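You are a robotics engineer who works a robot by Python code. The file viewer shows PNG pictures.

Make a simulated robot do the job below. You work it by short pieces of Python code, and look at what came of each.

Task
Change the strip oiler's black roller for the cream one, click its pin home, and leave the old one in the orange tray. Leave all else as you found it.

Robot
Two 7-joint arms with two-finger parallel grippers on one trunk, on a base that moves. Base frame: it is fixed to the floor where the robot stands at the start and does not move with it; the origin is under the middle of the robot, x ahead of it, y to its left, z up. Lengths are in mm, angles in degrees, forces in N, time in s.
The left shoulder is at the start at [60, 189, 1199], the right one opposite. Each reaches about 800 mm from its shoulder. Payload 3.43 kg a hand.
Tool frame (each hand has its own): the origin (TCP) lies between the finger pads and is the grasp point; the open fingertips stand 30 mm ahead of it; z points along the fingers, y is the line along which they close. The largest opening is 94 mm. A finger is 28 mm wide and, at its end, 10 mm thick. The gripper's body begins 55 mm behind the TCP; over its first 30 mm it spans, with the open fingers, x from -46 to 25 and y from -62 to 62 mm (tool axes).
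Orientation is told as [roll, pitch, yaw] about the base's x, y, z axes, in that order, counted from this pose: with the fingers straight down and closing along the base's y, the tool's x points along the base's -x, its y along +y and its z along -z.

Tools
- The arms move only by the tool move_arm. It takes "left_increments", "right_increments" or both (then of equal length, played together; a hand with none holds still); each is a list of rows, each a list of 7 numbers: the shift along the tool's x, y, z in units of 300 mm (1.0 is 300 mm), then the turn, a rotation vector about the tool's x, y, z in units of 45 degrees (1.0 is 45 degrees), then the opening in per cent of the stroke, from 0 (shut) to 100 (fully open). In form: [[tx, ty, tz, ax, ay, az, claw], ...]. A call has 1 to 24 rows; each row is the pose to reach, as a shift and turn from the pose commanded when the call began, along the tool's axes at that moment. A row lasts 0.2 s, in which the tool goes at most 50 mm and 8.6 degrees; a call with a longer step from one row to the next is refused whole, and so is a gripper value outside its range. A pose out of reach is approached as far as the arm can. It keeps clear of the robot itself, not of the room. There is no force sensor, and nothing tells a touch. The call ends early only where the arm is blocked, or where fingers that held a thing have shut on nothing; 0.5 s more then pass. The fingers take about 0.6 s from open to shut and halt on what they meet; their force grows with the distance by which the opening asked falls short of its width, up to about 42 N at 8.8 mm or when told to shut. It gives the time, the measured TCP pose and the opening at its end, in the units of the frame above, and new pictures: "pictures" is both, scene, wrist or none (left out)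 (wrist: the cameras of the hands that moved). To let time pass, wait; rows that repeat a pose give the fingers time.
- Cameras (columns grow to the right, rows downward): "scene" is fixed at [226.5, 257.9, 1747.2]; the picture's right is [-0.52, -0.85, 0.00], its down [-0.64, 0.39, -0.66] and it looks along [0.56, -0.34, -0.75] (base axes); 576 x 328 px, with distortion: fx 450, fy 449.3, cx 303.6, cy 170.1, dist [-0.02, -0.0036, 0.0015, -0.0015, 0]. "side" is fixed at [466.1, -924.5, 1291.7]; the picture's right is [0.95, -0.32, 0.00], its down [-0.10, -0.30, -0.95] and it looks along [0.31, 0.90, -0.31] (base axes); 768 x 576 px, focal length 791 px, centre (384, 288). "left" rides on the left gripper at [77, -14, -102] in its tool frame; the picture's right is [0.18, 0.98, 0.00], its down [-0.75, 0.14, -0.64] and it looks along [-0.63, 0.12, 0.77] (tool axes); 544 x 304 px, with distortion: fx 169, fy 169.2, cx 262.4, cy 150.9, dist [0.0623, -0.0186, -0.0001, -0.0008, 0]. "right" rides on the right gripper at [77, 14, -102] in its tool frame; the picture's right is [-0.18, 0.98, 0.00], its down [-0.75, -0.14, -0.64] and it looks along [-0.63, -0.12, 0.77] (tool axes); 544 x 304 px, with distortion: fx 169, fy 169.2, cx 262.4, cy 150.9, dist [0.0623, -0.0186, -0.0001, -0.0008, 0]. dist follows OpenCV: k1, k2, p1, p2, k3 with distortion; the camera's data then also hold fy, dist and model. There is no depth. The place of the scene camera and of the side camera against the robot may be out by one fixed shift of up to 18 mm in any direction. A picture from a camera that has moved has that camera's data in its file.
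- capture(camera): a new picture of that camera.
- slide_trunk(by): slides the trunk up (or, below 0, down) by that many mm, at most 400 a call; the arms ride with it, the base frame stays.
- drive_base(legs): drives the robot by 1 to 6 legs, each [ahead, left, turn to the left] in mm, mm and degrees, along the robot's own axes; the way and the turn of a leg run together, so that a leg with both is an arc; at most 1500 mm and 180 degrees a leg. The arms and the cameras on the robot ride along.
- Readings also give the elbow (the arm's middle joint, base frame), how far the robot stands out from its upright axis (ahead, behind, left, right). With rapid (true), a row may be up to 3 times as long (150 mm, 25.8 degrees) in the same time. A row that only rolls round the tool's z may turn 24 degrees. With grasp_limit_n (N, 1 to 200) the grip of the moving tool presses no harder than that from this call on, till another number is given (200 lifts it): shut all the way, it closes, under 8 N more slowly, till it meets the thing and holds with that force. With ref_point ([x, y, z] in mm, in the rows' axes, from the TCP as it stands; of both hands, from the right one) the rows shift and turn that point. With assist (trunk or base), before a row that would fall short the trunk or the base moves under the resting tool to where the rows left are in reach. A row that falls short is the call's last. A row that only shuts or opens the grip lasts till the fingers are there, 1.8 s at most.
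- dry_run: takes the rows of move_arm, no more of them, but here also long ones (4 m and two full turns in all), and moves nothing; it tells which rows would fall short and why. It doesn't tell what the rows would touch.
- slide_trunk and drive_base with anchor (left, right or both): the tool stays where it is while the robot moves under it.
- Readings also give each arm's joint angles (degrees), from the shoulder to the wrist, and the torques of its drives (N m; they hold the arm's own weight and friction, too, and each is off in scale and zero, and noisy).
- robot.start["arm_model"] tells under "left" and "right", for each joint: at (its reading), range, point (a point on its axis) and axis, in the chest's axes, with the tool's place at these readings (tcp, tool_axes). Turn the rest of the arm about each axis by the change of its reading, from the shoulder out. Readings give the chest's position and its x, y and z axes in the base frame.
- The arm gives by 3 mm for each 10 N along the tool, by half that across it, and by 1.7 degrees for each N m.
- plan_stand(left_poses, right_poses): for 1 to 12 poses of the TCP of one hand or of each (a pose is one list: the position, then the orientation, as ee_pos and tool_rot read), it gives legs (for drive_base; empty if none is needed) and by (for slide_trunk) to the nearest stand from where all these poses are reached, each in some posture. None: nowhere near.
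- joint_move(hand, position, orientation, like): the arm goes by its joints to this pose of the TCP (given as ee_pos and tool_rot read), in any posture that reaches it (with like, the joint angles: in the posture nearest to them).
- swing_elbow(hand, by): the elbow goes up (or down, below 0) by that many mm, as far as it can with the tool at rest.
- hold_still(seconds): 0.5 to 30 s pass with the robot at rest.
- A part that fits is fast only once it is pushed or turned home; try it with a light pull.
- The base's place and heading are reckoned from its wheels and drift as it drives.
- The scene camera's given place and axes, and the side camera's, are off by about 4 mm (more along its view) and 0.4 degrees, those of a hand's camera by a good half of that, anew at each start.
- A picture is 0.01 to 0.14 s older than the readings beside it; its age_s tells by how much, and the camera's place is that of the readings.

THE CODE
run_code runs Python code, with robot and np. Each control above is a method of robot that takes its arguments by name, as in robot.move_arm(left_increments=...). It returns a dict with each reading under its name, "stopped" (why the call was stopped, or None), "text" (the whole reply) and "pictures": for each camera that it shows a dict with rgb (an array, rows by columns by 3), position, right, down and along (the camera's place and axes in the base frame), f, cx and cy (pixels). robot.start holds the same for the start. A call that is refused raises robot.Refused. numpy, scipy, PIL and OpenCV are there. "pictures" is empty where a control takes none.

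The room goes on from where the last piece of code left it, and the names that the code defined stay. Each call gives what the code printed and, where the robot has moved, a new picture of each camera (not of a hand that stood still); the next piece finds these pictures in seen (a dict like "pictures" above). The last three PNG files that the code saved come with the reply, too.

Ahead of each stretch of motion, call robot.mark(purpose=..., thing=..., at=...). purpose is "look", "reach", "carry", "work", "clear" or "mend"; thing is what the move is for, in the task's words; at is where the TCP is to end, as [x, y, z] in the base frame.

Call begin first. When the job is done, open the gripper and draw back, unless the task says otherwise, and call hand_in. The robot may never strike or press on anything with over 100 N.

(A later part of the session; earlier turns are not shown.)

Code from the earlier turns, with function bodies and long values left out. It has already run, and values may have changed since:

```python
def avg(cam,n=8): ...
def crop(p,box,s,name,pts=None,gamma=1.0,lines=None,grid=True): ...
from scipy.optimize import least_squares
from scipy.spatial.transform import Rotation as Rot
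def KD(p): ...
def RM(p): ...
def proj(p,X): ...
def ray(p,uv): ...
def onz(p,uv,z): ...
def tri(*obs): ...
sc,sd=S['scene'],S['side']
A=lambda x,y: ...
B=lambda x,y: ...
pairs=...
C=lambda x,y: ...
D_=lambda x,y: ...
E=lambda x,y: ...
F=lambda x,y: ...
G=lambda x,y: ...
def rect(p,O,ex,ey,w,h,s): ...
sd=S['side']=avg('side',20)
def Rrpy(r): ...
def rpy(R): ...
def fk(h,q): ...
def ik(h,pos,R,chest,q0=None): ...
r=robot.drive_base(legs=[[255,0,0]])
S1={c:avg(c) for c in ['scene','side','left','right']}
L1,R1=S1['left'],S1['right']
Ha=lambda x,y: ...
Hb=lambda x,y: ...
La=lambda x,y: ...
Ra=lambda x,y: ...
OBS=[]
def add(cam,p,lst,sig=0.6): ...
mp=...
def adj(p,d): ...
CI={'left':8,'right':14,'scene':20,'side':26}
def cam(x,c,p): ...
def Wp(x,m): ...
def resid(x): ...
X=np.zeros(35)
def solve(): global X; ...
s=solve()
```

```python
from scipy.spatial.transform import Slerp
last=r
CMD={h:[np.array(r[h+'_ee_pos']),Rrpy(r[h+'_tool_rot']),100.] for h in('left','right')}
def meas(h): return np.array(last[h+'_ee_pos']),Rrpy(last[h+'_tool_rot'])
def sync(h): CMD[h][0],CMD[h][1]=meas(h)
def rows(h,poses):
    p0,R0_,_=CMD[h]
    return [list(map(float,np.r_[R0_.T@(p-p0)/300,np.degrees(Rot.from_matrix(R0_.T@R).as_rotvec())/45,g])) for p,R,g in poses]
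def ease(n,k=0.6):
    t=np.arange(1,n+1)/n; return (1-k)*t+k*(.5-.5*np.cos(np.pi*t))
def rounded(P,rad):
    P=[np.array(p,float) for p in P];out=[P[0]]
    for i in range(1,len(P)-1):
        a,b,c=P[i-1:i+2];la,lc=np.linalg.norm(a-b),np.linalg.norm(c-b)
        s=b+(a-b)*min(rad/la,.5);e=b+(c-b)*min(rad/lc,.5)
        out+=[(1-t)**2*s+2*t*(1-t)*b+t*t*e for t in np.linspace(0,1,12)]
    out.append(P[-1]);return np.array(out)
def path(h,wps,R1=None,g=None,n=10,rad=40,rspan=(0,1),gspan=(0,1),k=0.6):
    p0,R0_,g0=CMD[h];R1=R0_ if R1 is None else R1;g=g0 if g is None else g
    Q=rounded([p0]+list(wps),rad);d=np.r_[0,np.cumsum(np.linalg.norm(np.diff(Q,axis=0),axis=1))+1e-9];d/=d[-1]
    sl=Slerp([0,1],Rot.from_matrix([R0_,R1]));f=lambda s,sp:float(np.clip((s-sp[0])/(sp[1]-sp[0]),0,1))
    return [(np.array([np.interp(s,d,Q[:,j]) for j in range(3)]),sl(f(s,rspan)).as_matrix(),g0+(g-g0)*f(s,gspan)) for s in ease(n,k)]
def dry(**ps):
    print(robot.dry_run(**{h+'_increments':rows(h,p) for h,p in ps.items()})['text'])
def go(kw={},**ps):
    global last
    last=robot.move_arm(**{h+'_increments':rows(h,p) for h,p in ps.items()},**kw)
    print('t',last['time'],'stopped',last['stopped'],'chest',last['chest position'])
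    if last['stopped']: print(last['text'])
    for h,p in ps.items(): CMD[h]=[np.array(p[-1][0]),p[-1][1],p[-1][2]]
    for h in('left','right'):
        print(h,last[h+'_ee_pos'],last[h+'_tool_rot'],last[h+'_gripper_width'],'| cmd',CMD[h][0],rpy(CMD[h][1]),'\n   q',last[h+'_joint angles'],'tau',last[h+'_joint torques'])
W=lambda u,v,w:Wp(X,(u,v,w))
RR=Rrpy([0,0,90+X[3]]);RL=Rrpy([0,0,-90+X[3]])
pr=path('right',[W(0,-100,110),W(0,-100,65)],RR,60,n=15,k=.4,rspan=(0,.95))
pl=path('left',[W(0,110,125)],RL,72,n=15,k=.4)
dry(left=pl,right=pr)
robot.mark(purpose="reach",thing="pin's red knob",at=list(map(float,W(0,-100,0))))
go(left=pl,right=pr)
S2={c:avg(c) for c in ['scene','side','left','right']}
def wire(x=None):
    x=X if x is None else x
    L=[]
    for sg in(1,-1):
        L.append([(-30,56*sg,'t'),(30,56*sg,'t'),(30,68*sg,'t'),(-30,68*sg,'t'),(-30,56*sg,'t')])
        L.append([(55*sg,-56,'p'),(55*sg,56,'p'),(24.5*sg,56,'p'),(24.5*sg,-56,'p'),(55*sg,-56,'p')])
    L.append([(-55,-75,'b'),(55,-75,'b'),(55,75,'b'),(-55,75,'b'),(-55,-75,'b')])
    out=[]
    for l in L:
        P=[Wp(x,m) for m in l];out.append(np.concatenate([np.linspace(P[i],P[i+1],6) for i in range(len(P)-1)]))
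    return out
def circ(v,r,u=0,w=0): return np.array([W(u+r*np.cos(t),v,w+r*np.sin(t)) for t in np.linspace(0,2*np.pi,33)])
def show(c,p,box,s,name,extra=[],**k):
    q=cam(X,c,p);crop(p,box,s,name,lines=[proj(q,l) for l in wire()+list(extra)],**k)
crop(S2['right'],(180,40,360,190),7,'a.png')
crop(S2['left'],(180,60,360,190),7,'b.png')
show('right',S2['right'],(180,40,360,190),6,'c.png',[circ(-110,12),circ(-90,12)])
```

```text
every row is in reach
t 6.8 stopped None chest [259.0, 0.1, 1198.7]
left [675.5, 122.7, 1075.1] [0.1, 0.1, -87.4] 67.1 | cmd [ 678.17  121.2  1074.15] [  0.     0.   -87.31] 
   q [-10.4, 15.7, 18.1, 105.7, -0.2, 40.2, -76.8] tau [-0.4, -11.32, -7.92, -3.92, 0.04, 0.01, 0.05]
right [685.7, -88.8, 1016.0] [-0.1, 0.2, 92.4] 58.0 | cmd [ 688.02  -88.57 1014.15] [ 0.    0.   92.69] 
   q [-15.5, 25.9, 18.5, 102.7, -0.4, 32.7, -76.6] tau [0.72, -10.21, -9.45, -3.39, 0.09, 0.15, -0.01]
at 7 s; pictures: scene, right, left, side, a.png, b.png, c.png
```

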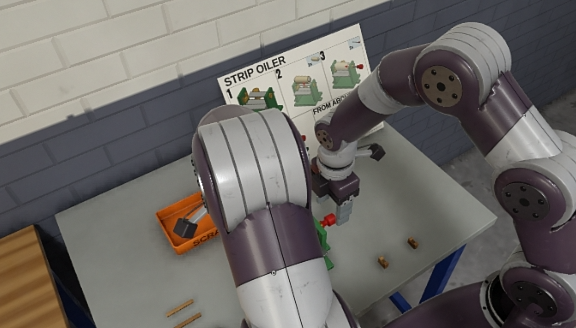

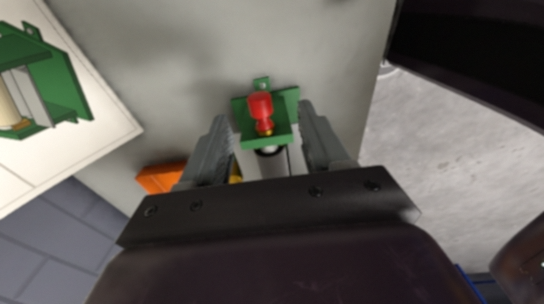

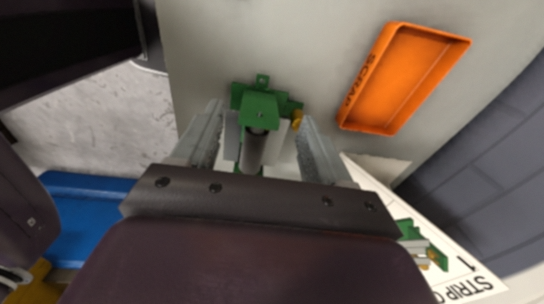

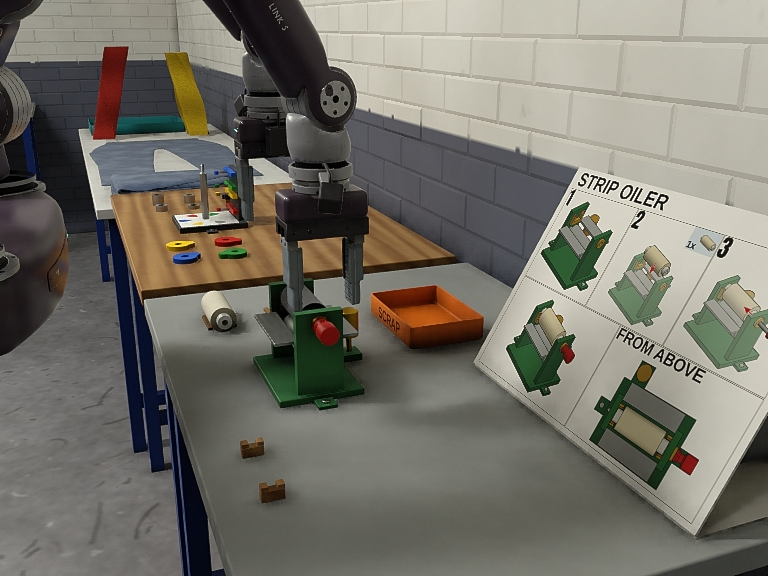

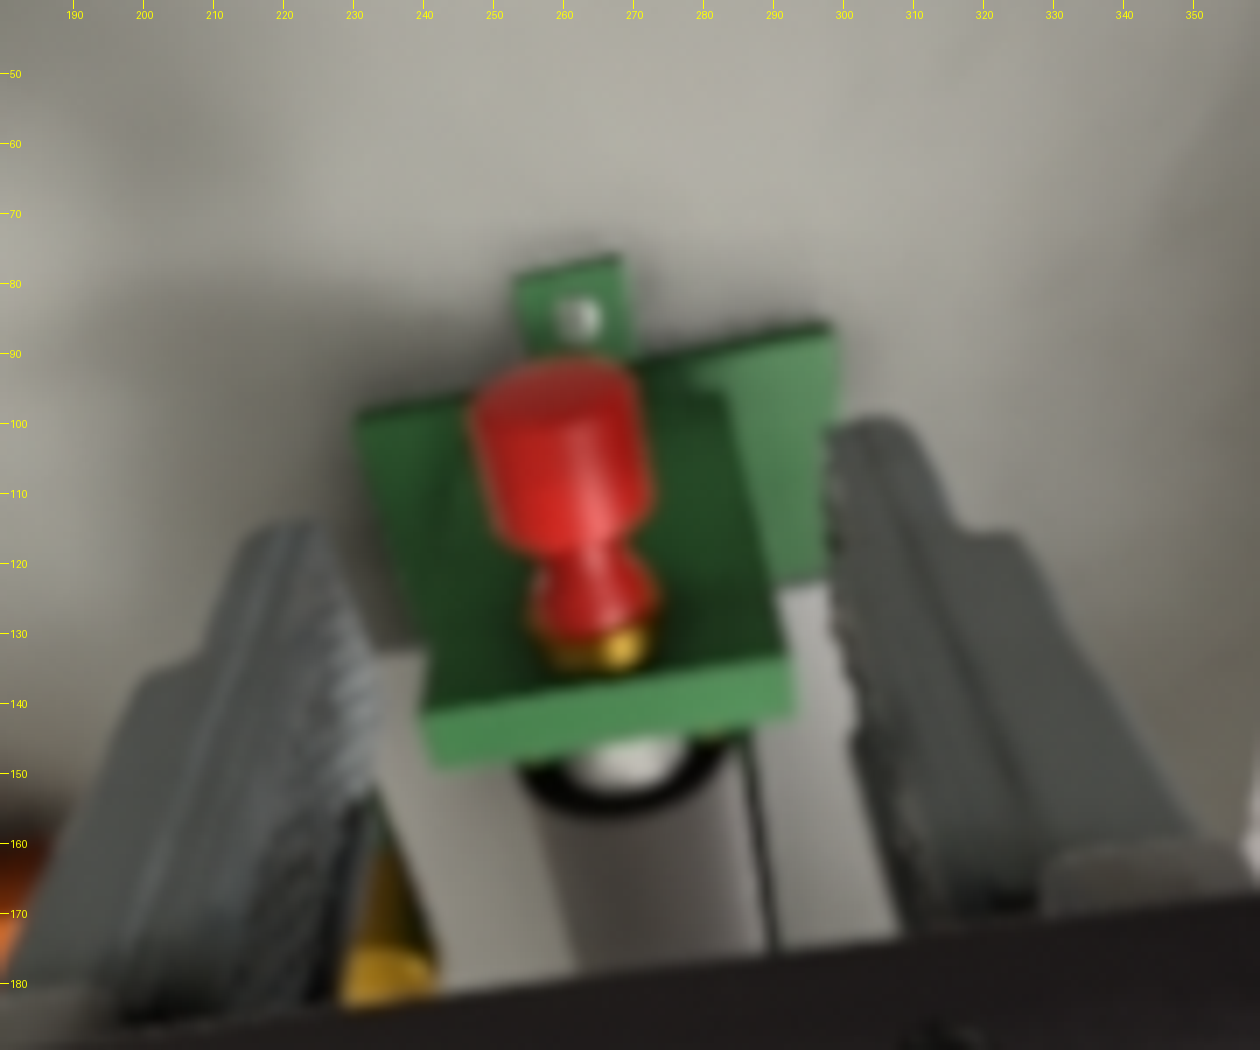

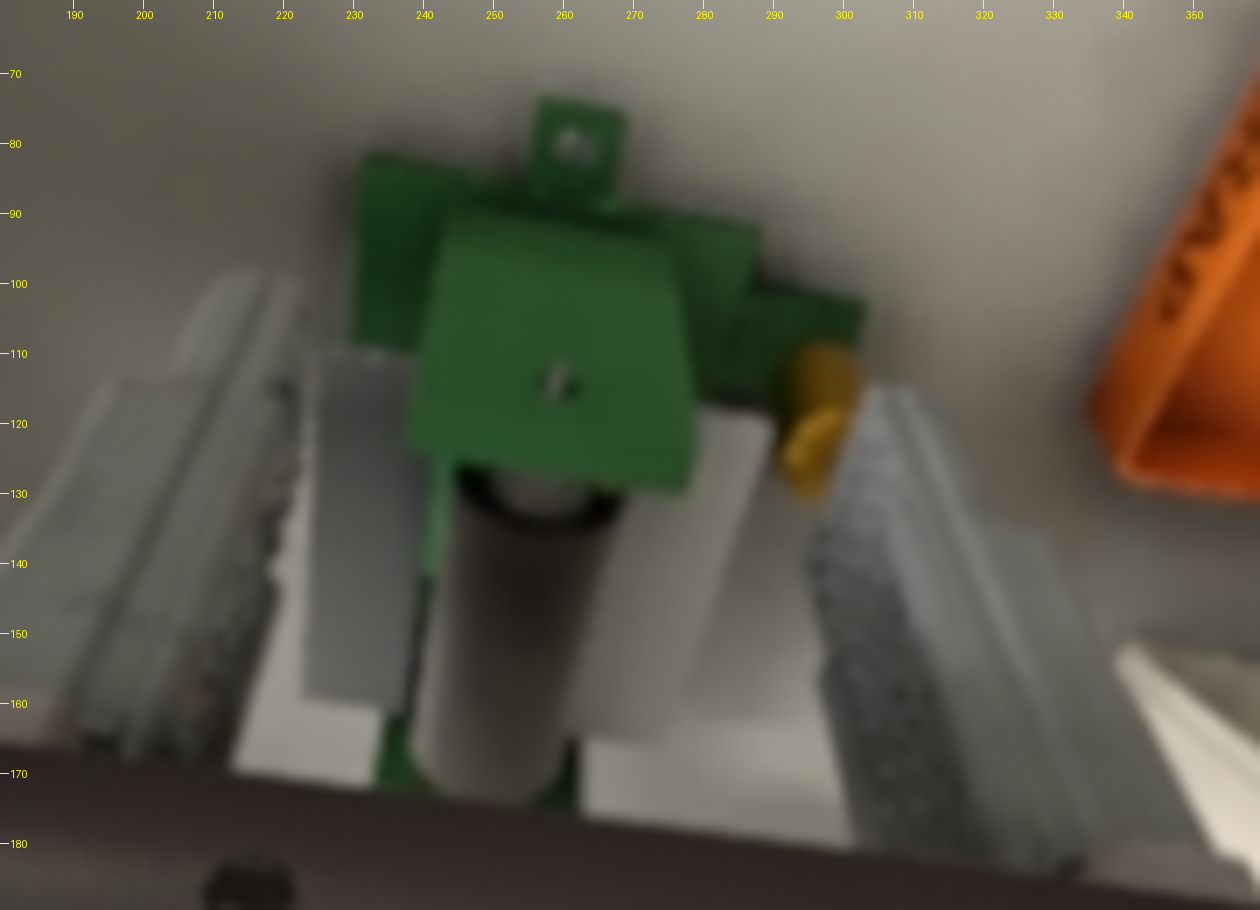

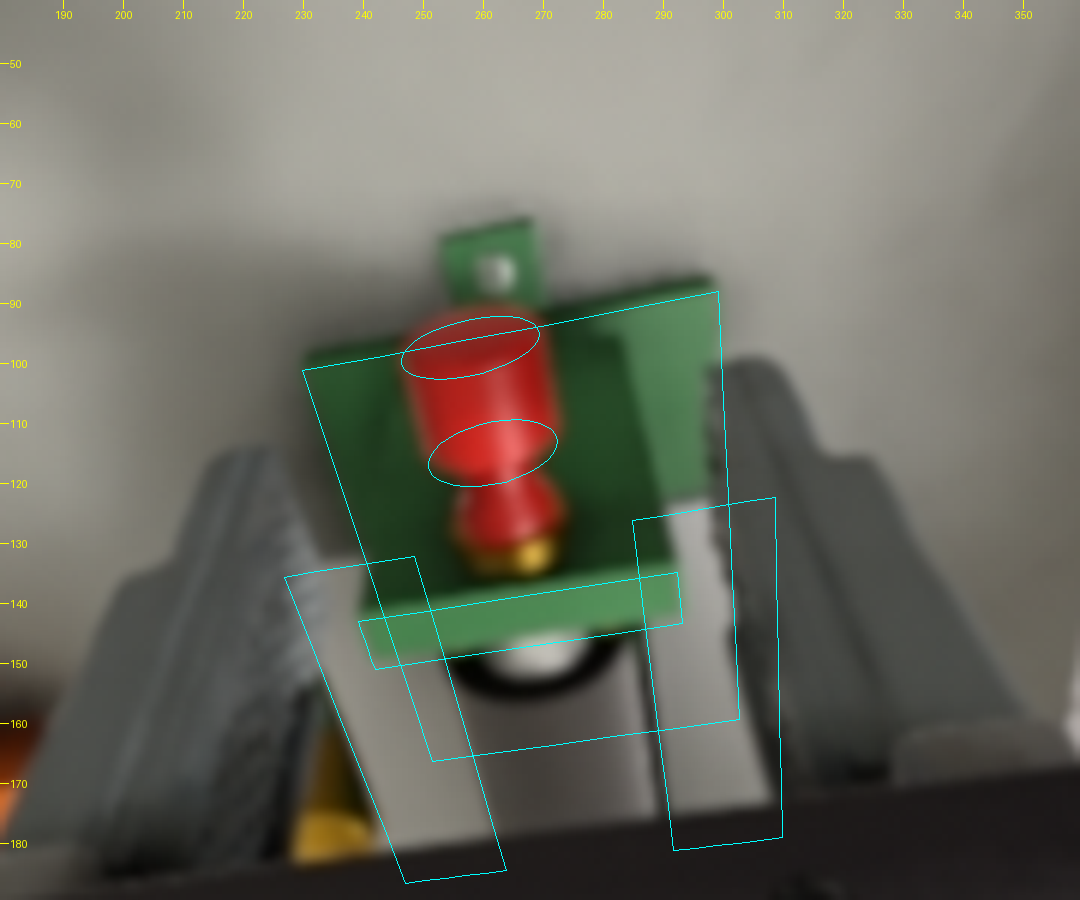

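```python
R2,L2=S2['right'],S2['left']
a_=lambda x,y:(180+x/7-.5,40+y/7-.5);b_=lambda x,y:(180+x/7-.5,60+y/7-.5)
add('right',R2,[((30,-68,'t'),a_(418,714)),((-30,-68,'t'),a_(790,654)),((-30,-56,'t'),a_(795,715)),((30,-56,'t'),a_(436,770)),((-55,-75,'b'),a_(836,333)),((-55,-75,'g'),a_(832,318)),((55,-75,'g'),a_(354,410)),((0,-110,'a'),a_(553,392))],.45)
add('left',L2,[((-30,56,'t'),b_(406,448)),((30,56,'t'),b_(688,494)),((-55,75,'g'),b_(364,151)),((55,75,'g'),b_(758,227)),((55,56,'p'),b_(774,420)),((0,70,'a'),b_(560,382)),((-55,-56,'p'),b_(300,697))],.5)
print(S1['right']['position'],S1['right']['along'].tolist(),S1['left']['position'],R2['position'],L2['position'])
s=solve();print(s.fun[2*28:2*len(OBS)].reshape(-1,2).T.round(1))
def tips(h,rd=None):
    rd=last if rd is None else rd
    p,R=np.array(rd[h+'_ee_pos']),Rrpy(rd[h+'_tool_rot']);w=rd[h+'_gripper_width']/2
    return [np.array([p+R@np.array(q) for q in [(14,sg*w,0),(14,sg*w,30),(14,sg*(w+10),30),(-14,sg*(w+10),30),(-14,sg*w,30),(14,sg*w,30),(-14,sg*w,30),(-14,sg*w,0)]]) for sg in(1,-1)]
r2=last
crop(S2['side'],(265,225,375,355),9,'a.png',gamma=.8)
show('side',S2['side'],(265,225,375,355),9,'b.png',tips('right')+[circ(-110,12),circ(-90,12)],gamma=.8)
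show('side',S1['side'],(195,150,275,215),9,'c.png',tips('right',r),gamma=.8)
```

```text
[ 506.9 -115.6 1263. ] [0.6293, -0.1196, -0.7679] [ 548.8  178.2 1268.2] [ 674.1 -166.4 1118. ] [ 657.8  199.8 1175.9]
[ 684.83   10.83  946.92    2.56   15.02  -23.78  -92.93 -100.49] [0.44 0.39 1.63 0.17 0.68 0.89 0.95 0.97]
L [-0.21  1.28 -0.47 -0.02  0.    0.1 ] R [-1.03 -0.08  2.44 -0.01  0.09  0.06] 
sc [-2.48 -2.27  0.97  0.07 -0.32 -0.01] sd [-1.9   0.86 -2.43 -0.26  0.14 -0.  ] [  5.38 -10.2    4.18]
[[-0.1 -1.4 -0.5 -1.8  0.9 -0.1  0.7  0.1  0.2  1.6  1.   0.6  0.9 -0.4 -0.4 -0.4 -0.4 -0.5  0.8  0.7  0.1 -0.3 -0.1  0.   0.2  0.3 -0.2  1.  -1.7
   0.  -0.7  0.   0.4  0.2 -0.  -0.1]
 [ 1.3  0.7 -1.5 -1.3 -0.3 -0.4 -0.5  0.6 -0.2  0.1  0.8  1.  -0.3 -1.2 -0.5 -0.2  0.4  0.3 -0.4 -1.1  0.  -0.3  0.4  0.4 -0.1 -0.3  0.6  0.1 -0.1
   1.1  0.5 -0.2 -0.5  0.9 -0.3  0.3]]
at 7 s; pictures: a.png, b.png, c.png
```

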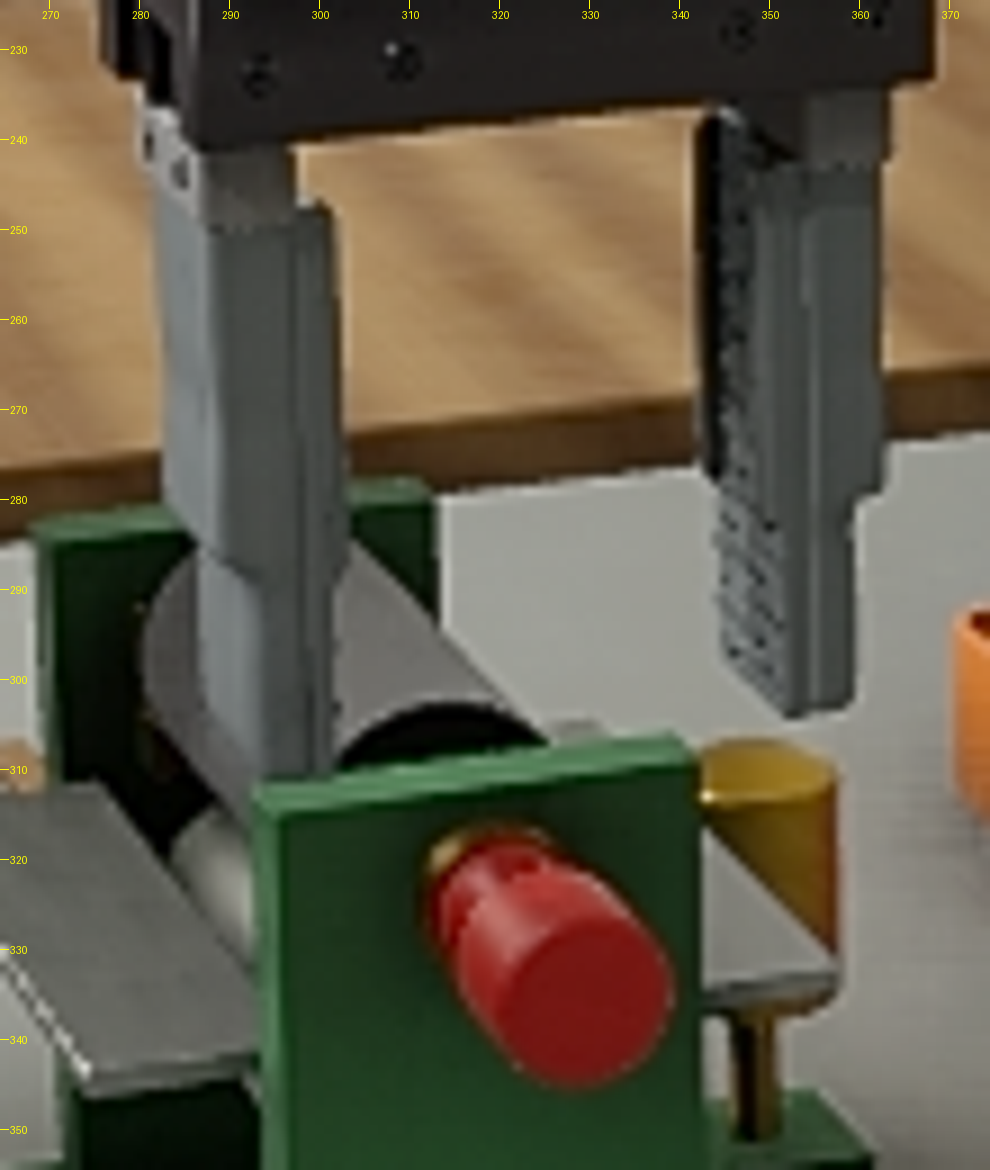

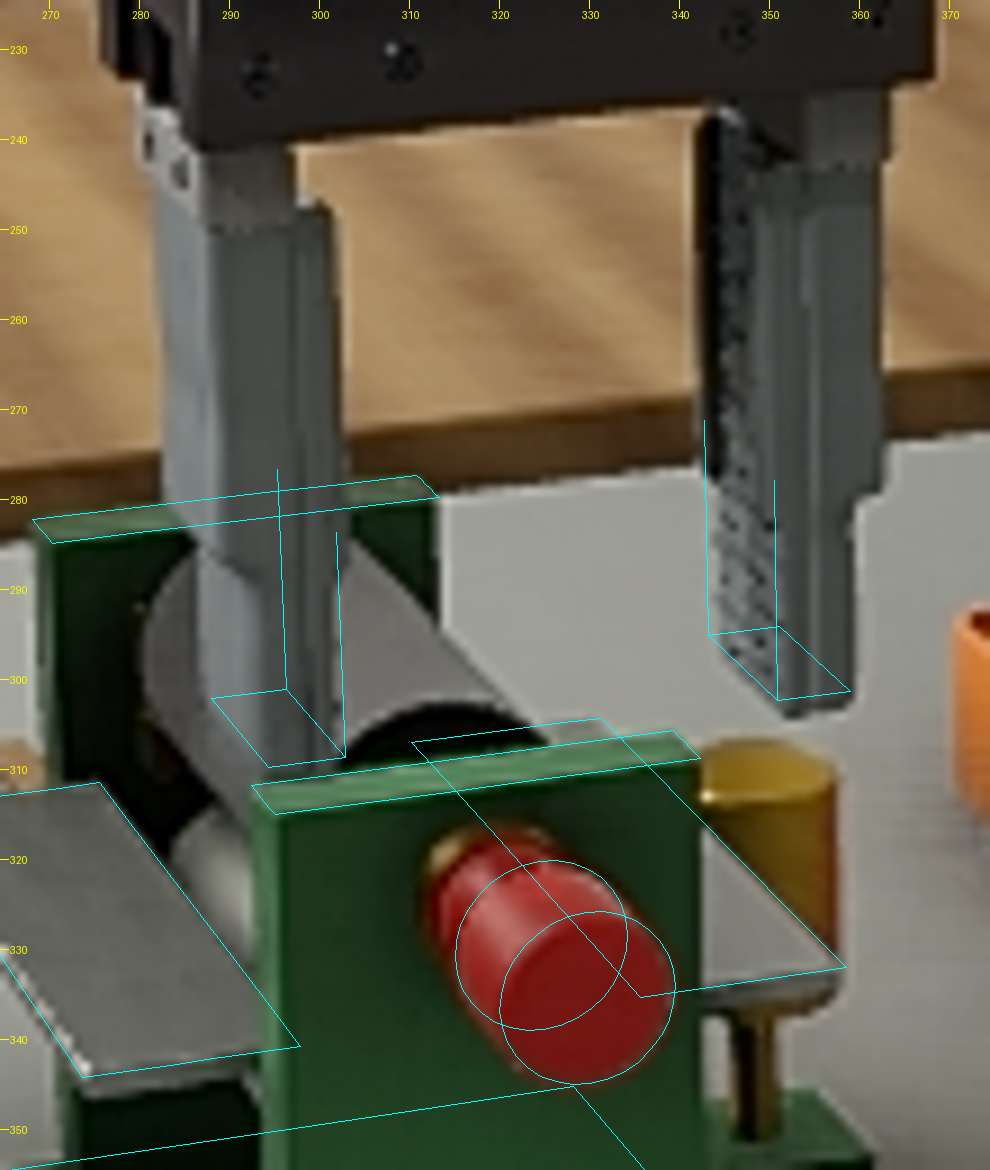

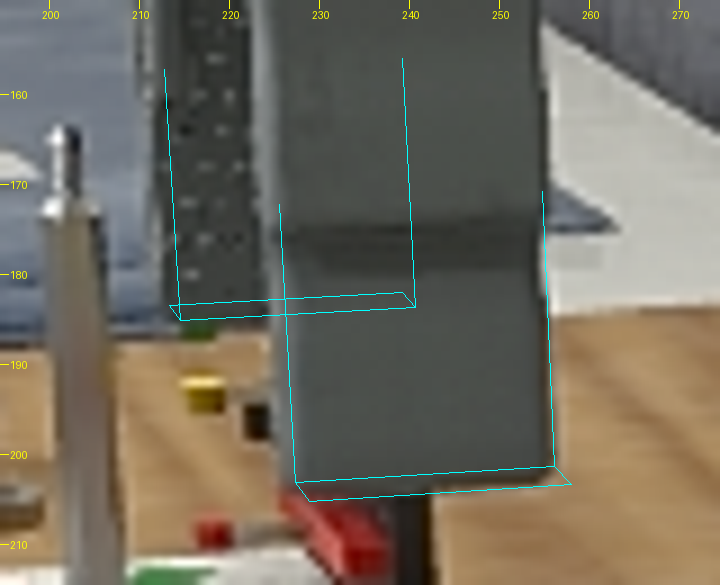

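```python
WOBS=[]
def tp(h,q,rd=None):
    rd=last if rd is None else rd
    return np.array(rd[h+'_ee_pos'])+Rrpy(rd[h+'_tool_rot'])@np.array(q,float)
c_=lambda x,y:(265+x/9-.5,225+y/9-.5)
WOBS.append(('side',sd,tp('right',(14,-34.5,30)),np.array(c_(820,716)),.6))
WOBS.append(('side',sd,tp('right',(14,34.5,30)),np.array(c_(297,781)),.8))
_res0=resid
def resid(x): return np.concatenate([_res0(x)]+[(proj(cam(x,c,p),P)[0]-uv)/s for c,p,P,uv,s in WOBS])
s=solve();print(s.fun[-4:])
sync('left');sync('right')
RR=Rrpy([0,0,90+X[3]]);RL=Rrpy([0,0,-90+X[3]])
pr=path('right',[W(0,-100,-3)],RR,40,n=6,k=.8)
robot.mark(purpose="reach",thing="pin's red knob",at=list(map(float,pr[-1][0])))
go(right=pr);r3=last
S3={c:avg(c) for c in ['scene','side','left','right']}
show('right',S3['right'],(190,70,350,200),7,'a.png',tips('right')+[circ(-110,12),circ(-90,12)],gamma=.8)
show('side',S3['side'],(280,270,380,380),9,'b.png',tips('right')+[circ(-110,12),circ(-90,12)],gamma=.8)
```

```text
[ 684.85   10.88  949.19    2.58   14.94  -23.88  -92.93 -100.45] [0.39 0.41 0.93 0.16 0.66 0.89 0.94 0.96]
L [-0.09  2.59 -1.8  -0.01 -0.03  0.08] R [-1.21  1.24  0.94 -0.04  0.13  0.05] 
sc [-2.23 -2.07  1.02  0.06 -0.3  -0.03] sd [-1.72  0.49 -2.33 -0.29  0.1  -0.03] [ 5.9  -9.74  6.54]
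[-0.4  -0.61  0.85 -0.12]
t 8.3 stopped None chest [259.4, 0.1, 1198.7]
left [675.4, 122.5, 1075.2] [0.1, 0.1, -87.4] 67.1 | cmd [ 675.5  122.7 1075.1] [  0.1   0.1 -87.4] 
   q [-10.4, 15.6, 18.1, 105.8, -0.2, 40.2, -76.8] tau [0.01, -10.83, -7.86, -4.16, 0.05, -0.04, 0.04]
right [690.5, -88.9, 946.5] [0.2, 0.0, 92.8] 39.3 | cmd [689.35 -89.02 946.19] [ 0.    0.   92.58] 
   q [-15.3, 35.1, 22.4, 98.4, 0.2, 24.2, -77.7] tau [0.22, -12.11, -9.01, -2.15, 0.01, 0.01, 0.07]
at 8 s; pictures: scene, right, side, a.png, b.png
```

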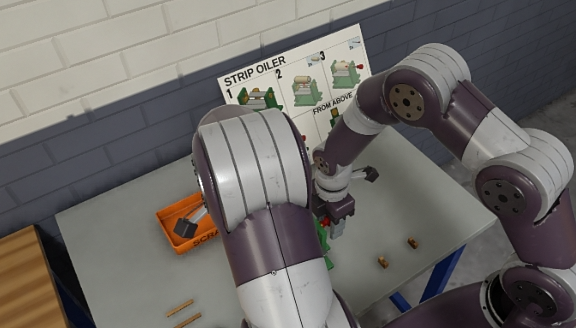

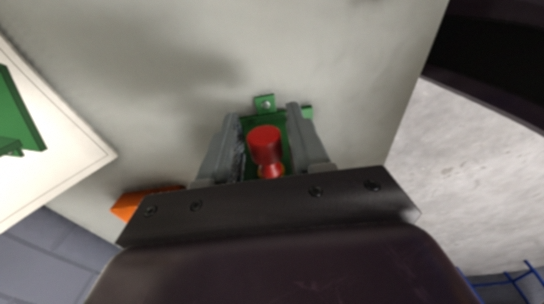

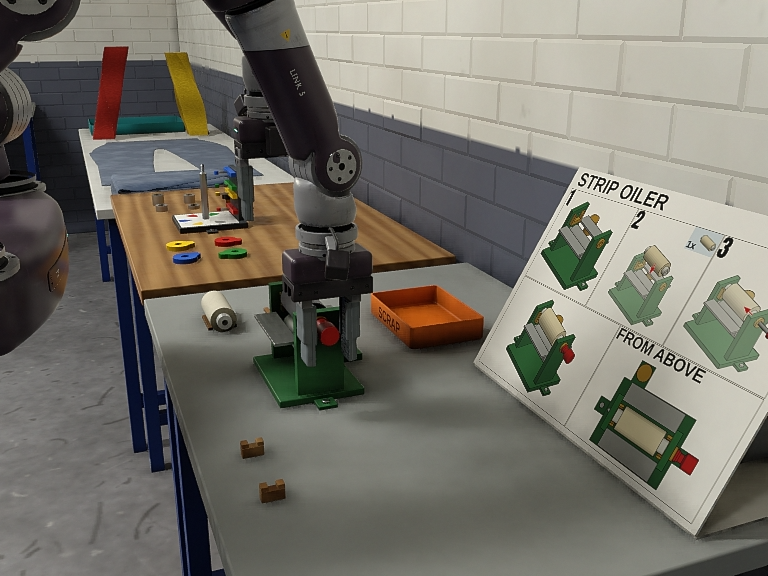

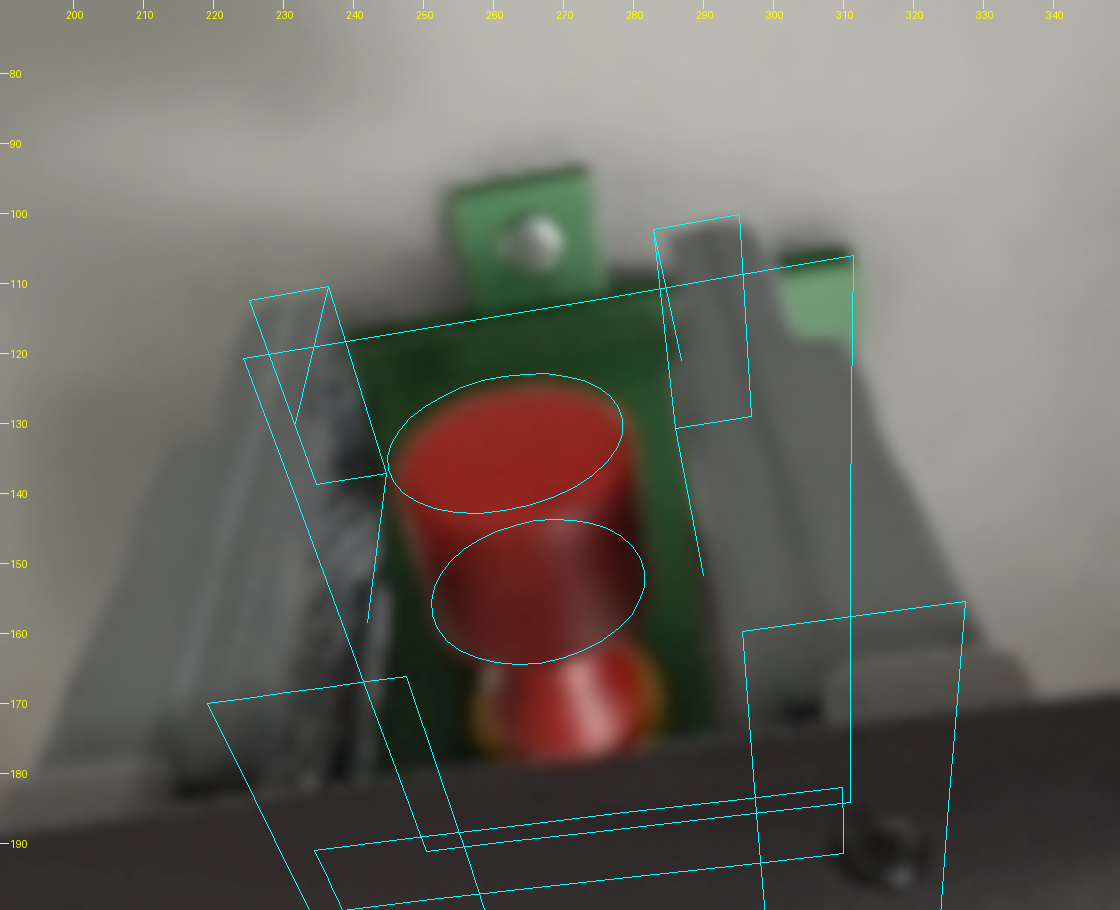

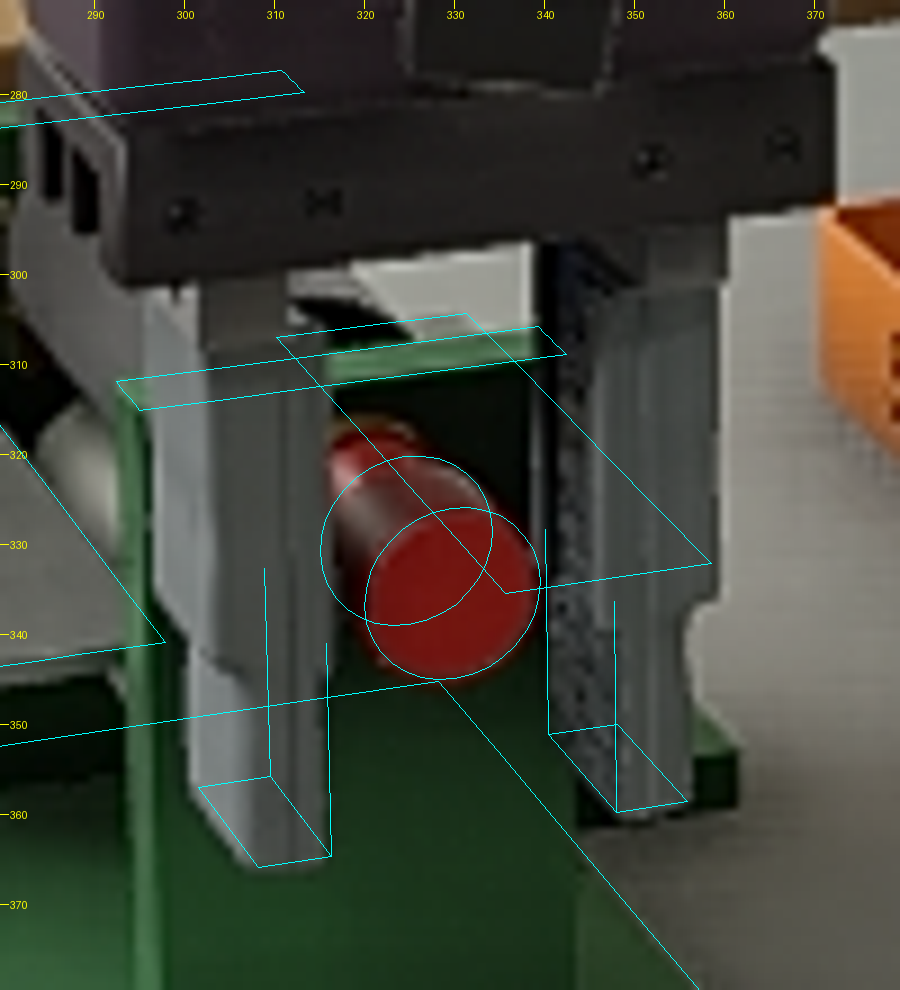

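```python
U=Rot.from_euler('z',X[3],degrees=True).apply([1,0,0]);V=Rot.from_euler('z',X[3],degrees=True).apply([0,1,0]);Z=np.array([0,0,1.])
p=CMD['right'][0]-1.0*U
robot.mark(purpose="reach",thing="pin's red knob",at=list(map(float,p)))
go(right=[(p,RR,30),(p,RR,0)]);r4=last
S4={c:avg(c) for c in ['side','left','right']}
show('right',S4['right'],(190,70,350,200),7,'a.png',[circ(-110,12),circ(-90,12)],gamma=.8)
def loc(P): d=np.array(P)-X[:3]; return np.array([d@U,d@V,d[2]])
print(loc(last['right_ee_pos']))
```

```text
t 13.9 stopped None chest [259.3, 0.4, 1198.7]
left [675.4, 122.8, 1075.2] [0.1, 0.1, -87.4] 67.1 | cmd [ 675.5  122.7 1075.1] [  0.1   0.1 -87.4] 
   q [-10.4, 15.7, 18.1, 105.8, -0.2, 40.2, -76.8] tau [0.16, -11.06, -7.94, -4.14, 0.02, -0.06, 0.01]
right [689.4, -88.7, 946.8] [0.0, -0.4, 92.7] 25.0 | cmd [688.35 -89.06 946.19] [ 0.    0.   92.58] 
   q [-15.0, 34.7, 22.6, 98.9, 1.0, 23.6, -78.7] tau [0.8, -10.57, -8.02, -1.38, -0.1, 0.37, -0.02]
[  0.06 -99.68  -2.39]
at 14 s; pictures: scene, right, side, a.png
```

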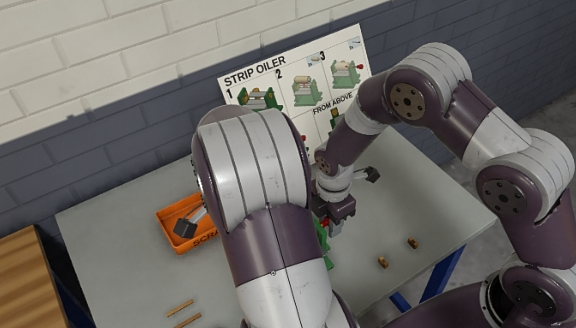

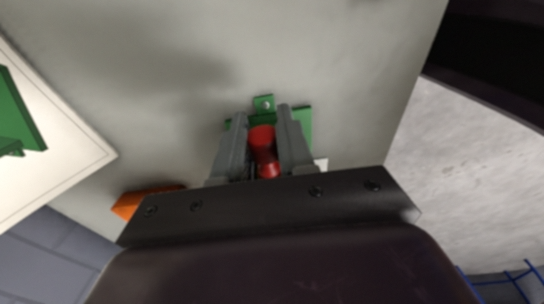

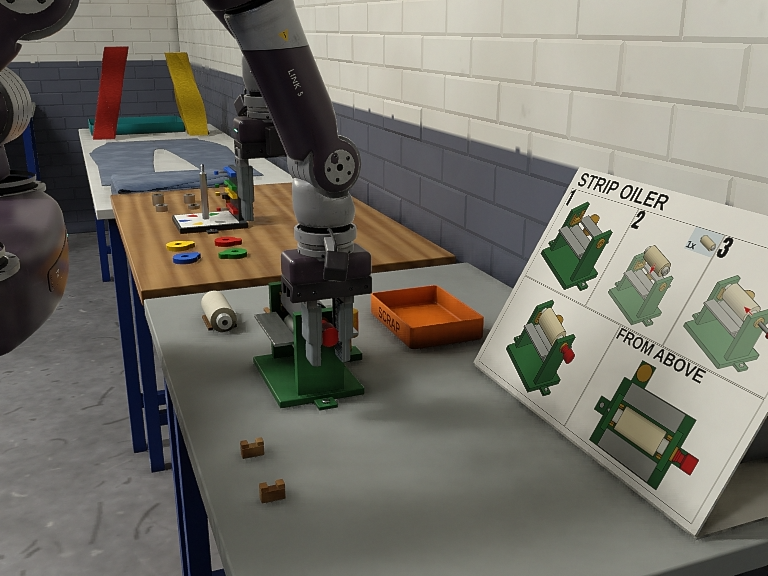

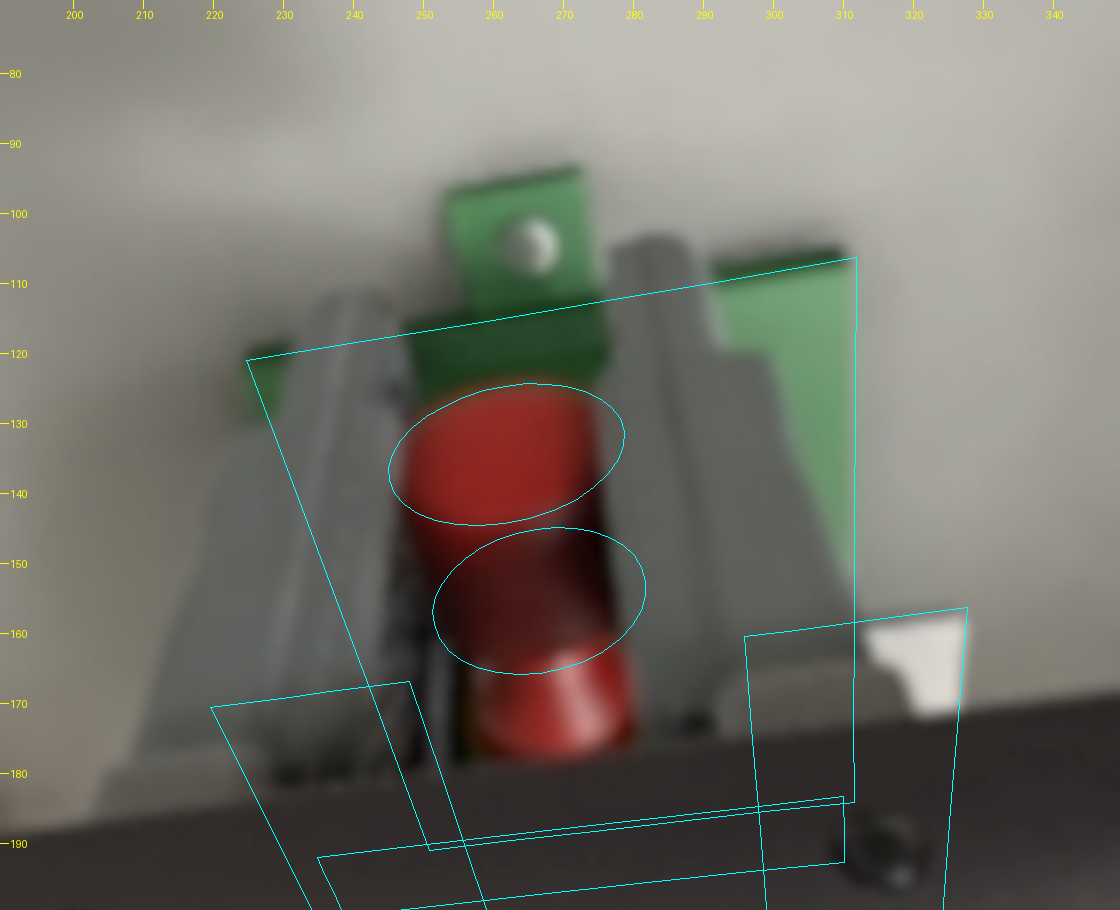

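```python
PIN_HOME=CMD['right'][0].copy()
ds=[1.5,4,7,11,17,26,38,52,67,82,96,108,118,125,129.5,131]
pr=[(PIN_HOME-d*V,RR,0) for d in ds]
pl_=path('left',[W(0,0,105),W(0,0,65)],RL,64,n=12,k=.9)
pl=[tuple(CMD['left'])]*4+pl_
dry(left=pl,right=pr)
robot.mark(purpose="work",thing="pin",at=list(map(float,pr[-1][0])))
go(left=pl,right=pr);r5=last
print(loc(last['right_ee_pos']),loc(last['left_ee_pos']))
S5={c:avg(c) for c in ['side','left','right','scene']}
show('right',S5['right'],(190,70,350,200),7,'a.png',[circ(-241,12),circ(-221,12)],gamma=.8)
crop(S5['left'],(180,20,350,190),7,'b.png',gamma=.7)
show('side',S5['side'],(250,230,420,420),6,'c.png',tips('left'),gamma=.8)
```

```text
every row is in reach
t 20.0 stopped None chest [258.9, -1.4, 1197.8]
left [686.3, 10.8, 1013.9] [-0.2, 0.1, -87.2] 60.9 | cmd [ 684.85   10.88 1014.19] [  0.     0.   -87.42] 
   q [-25.7, 28.9, 19.6, 95.1, 0.1, 36.3, -61.6] tau [-0.13, -13.84, -8.46, -3.61, 0.05, -0.12, 0.0]
right [695.3, -220.5, 946.7] [0.1, -0.1, 92.7] 24.5 | cmd [ 694.25 -219.93  946.19] [ 0.    0.   92.58] 
   q [4.6, 33.4, 23.6, 99.8, 0.2, 23.2, -97.6] tau [0.76, -11.21, -9.5, -2.73, 0.11, 0.15, 0.01]
[   0.02 -231.61   -2.49] [ 1.45 -0.14 64.71]
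at 20 s; pictures: scene, right, left, side, a.png, b.png, c.png
```

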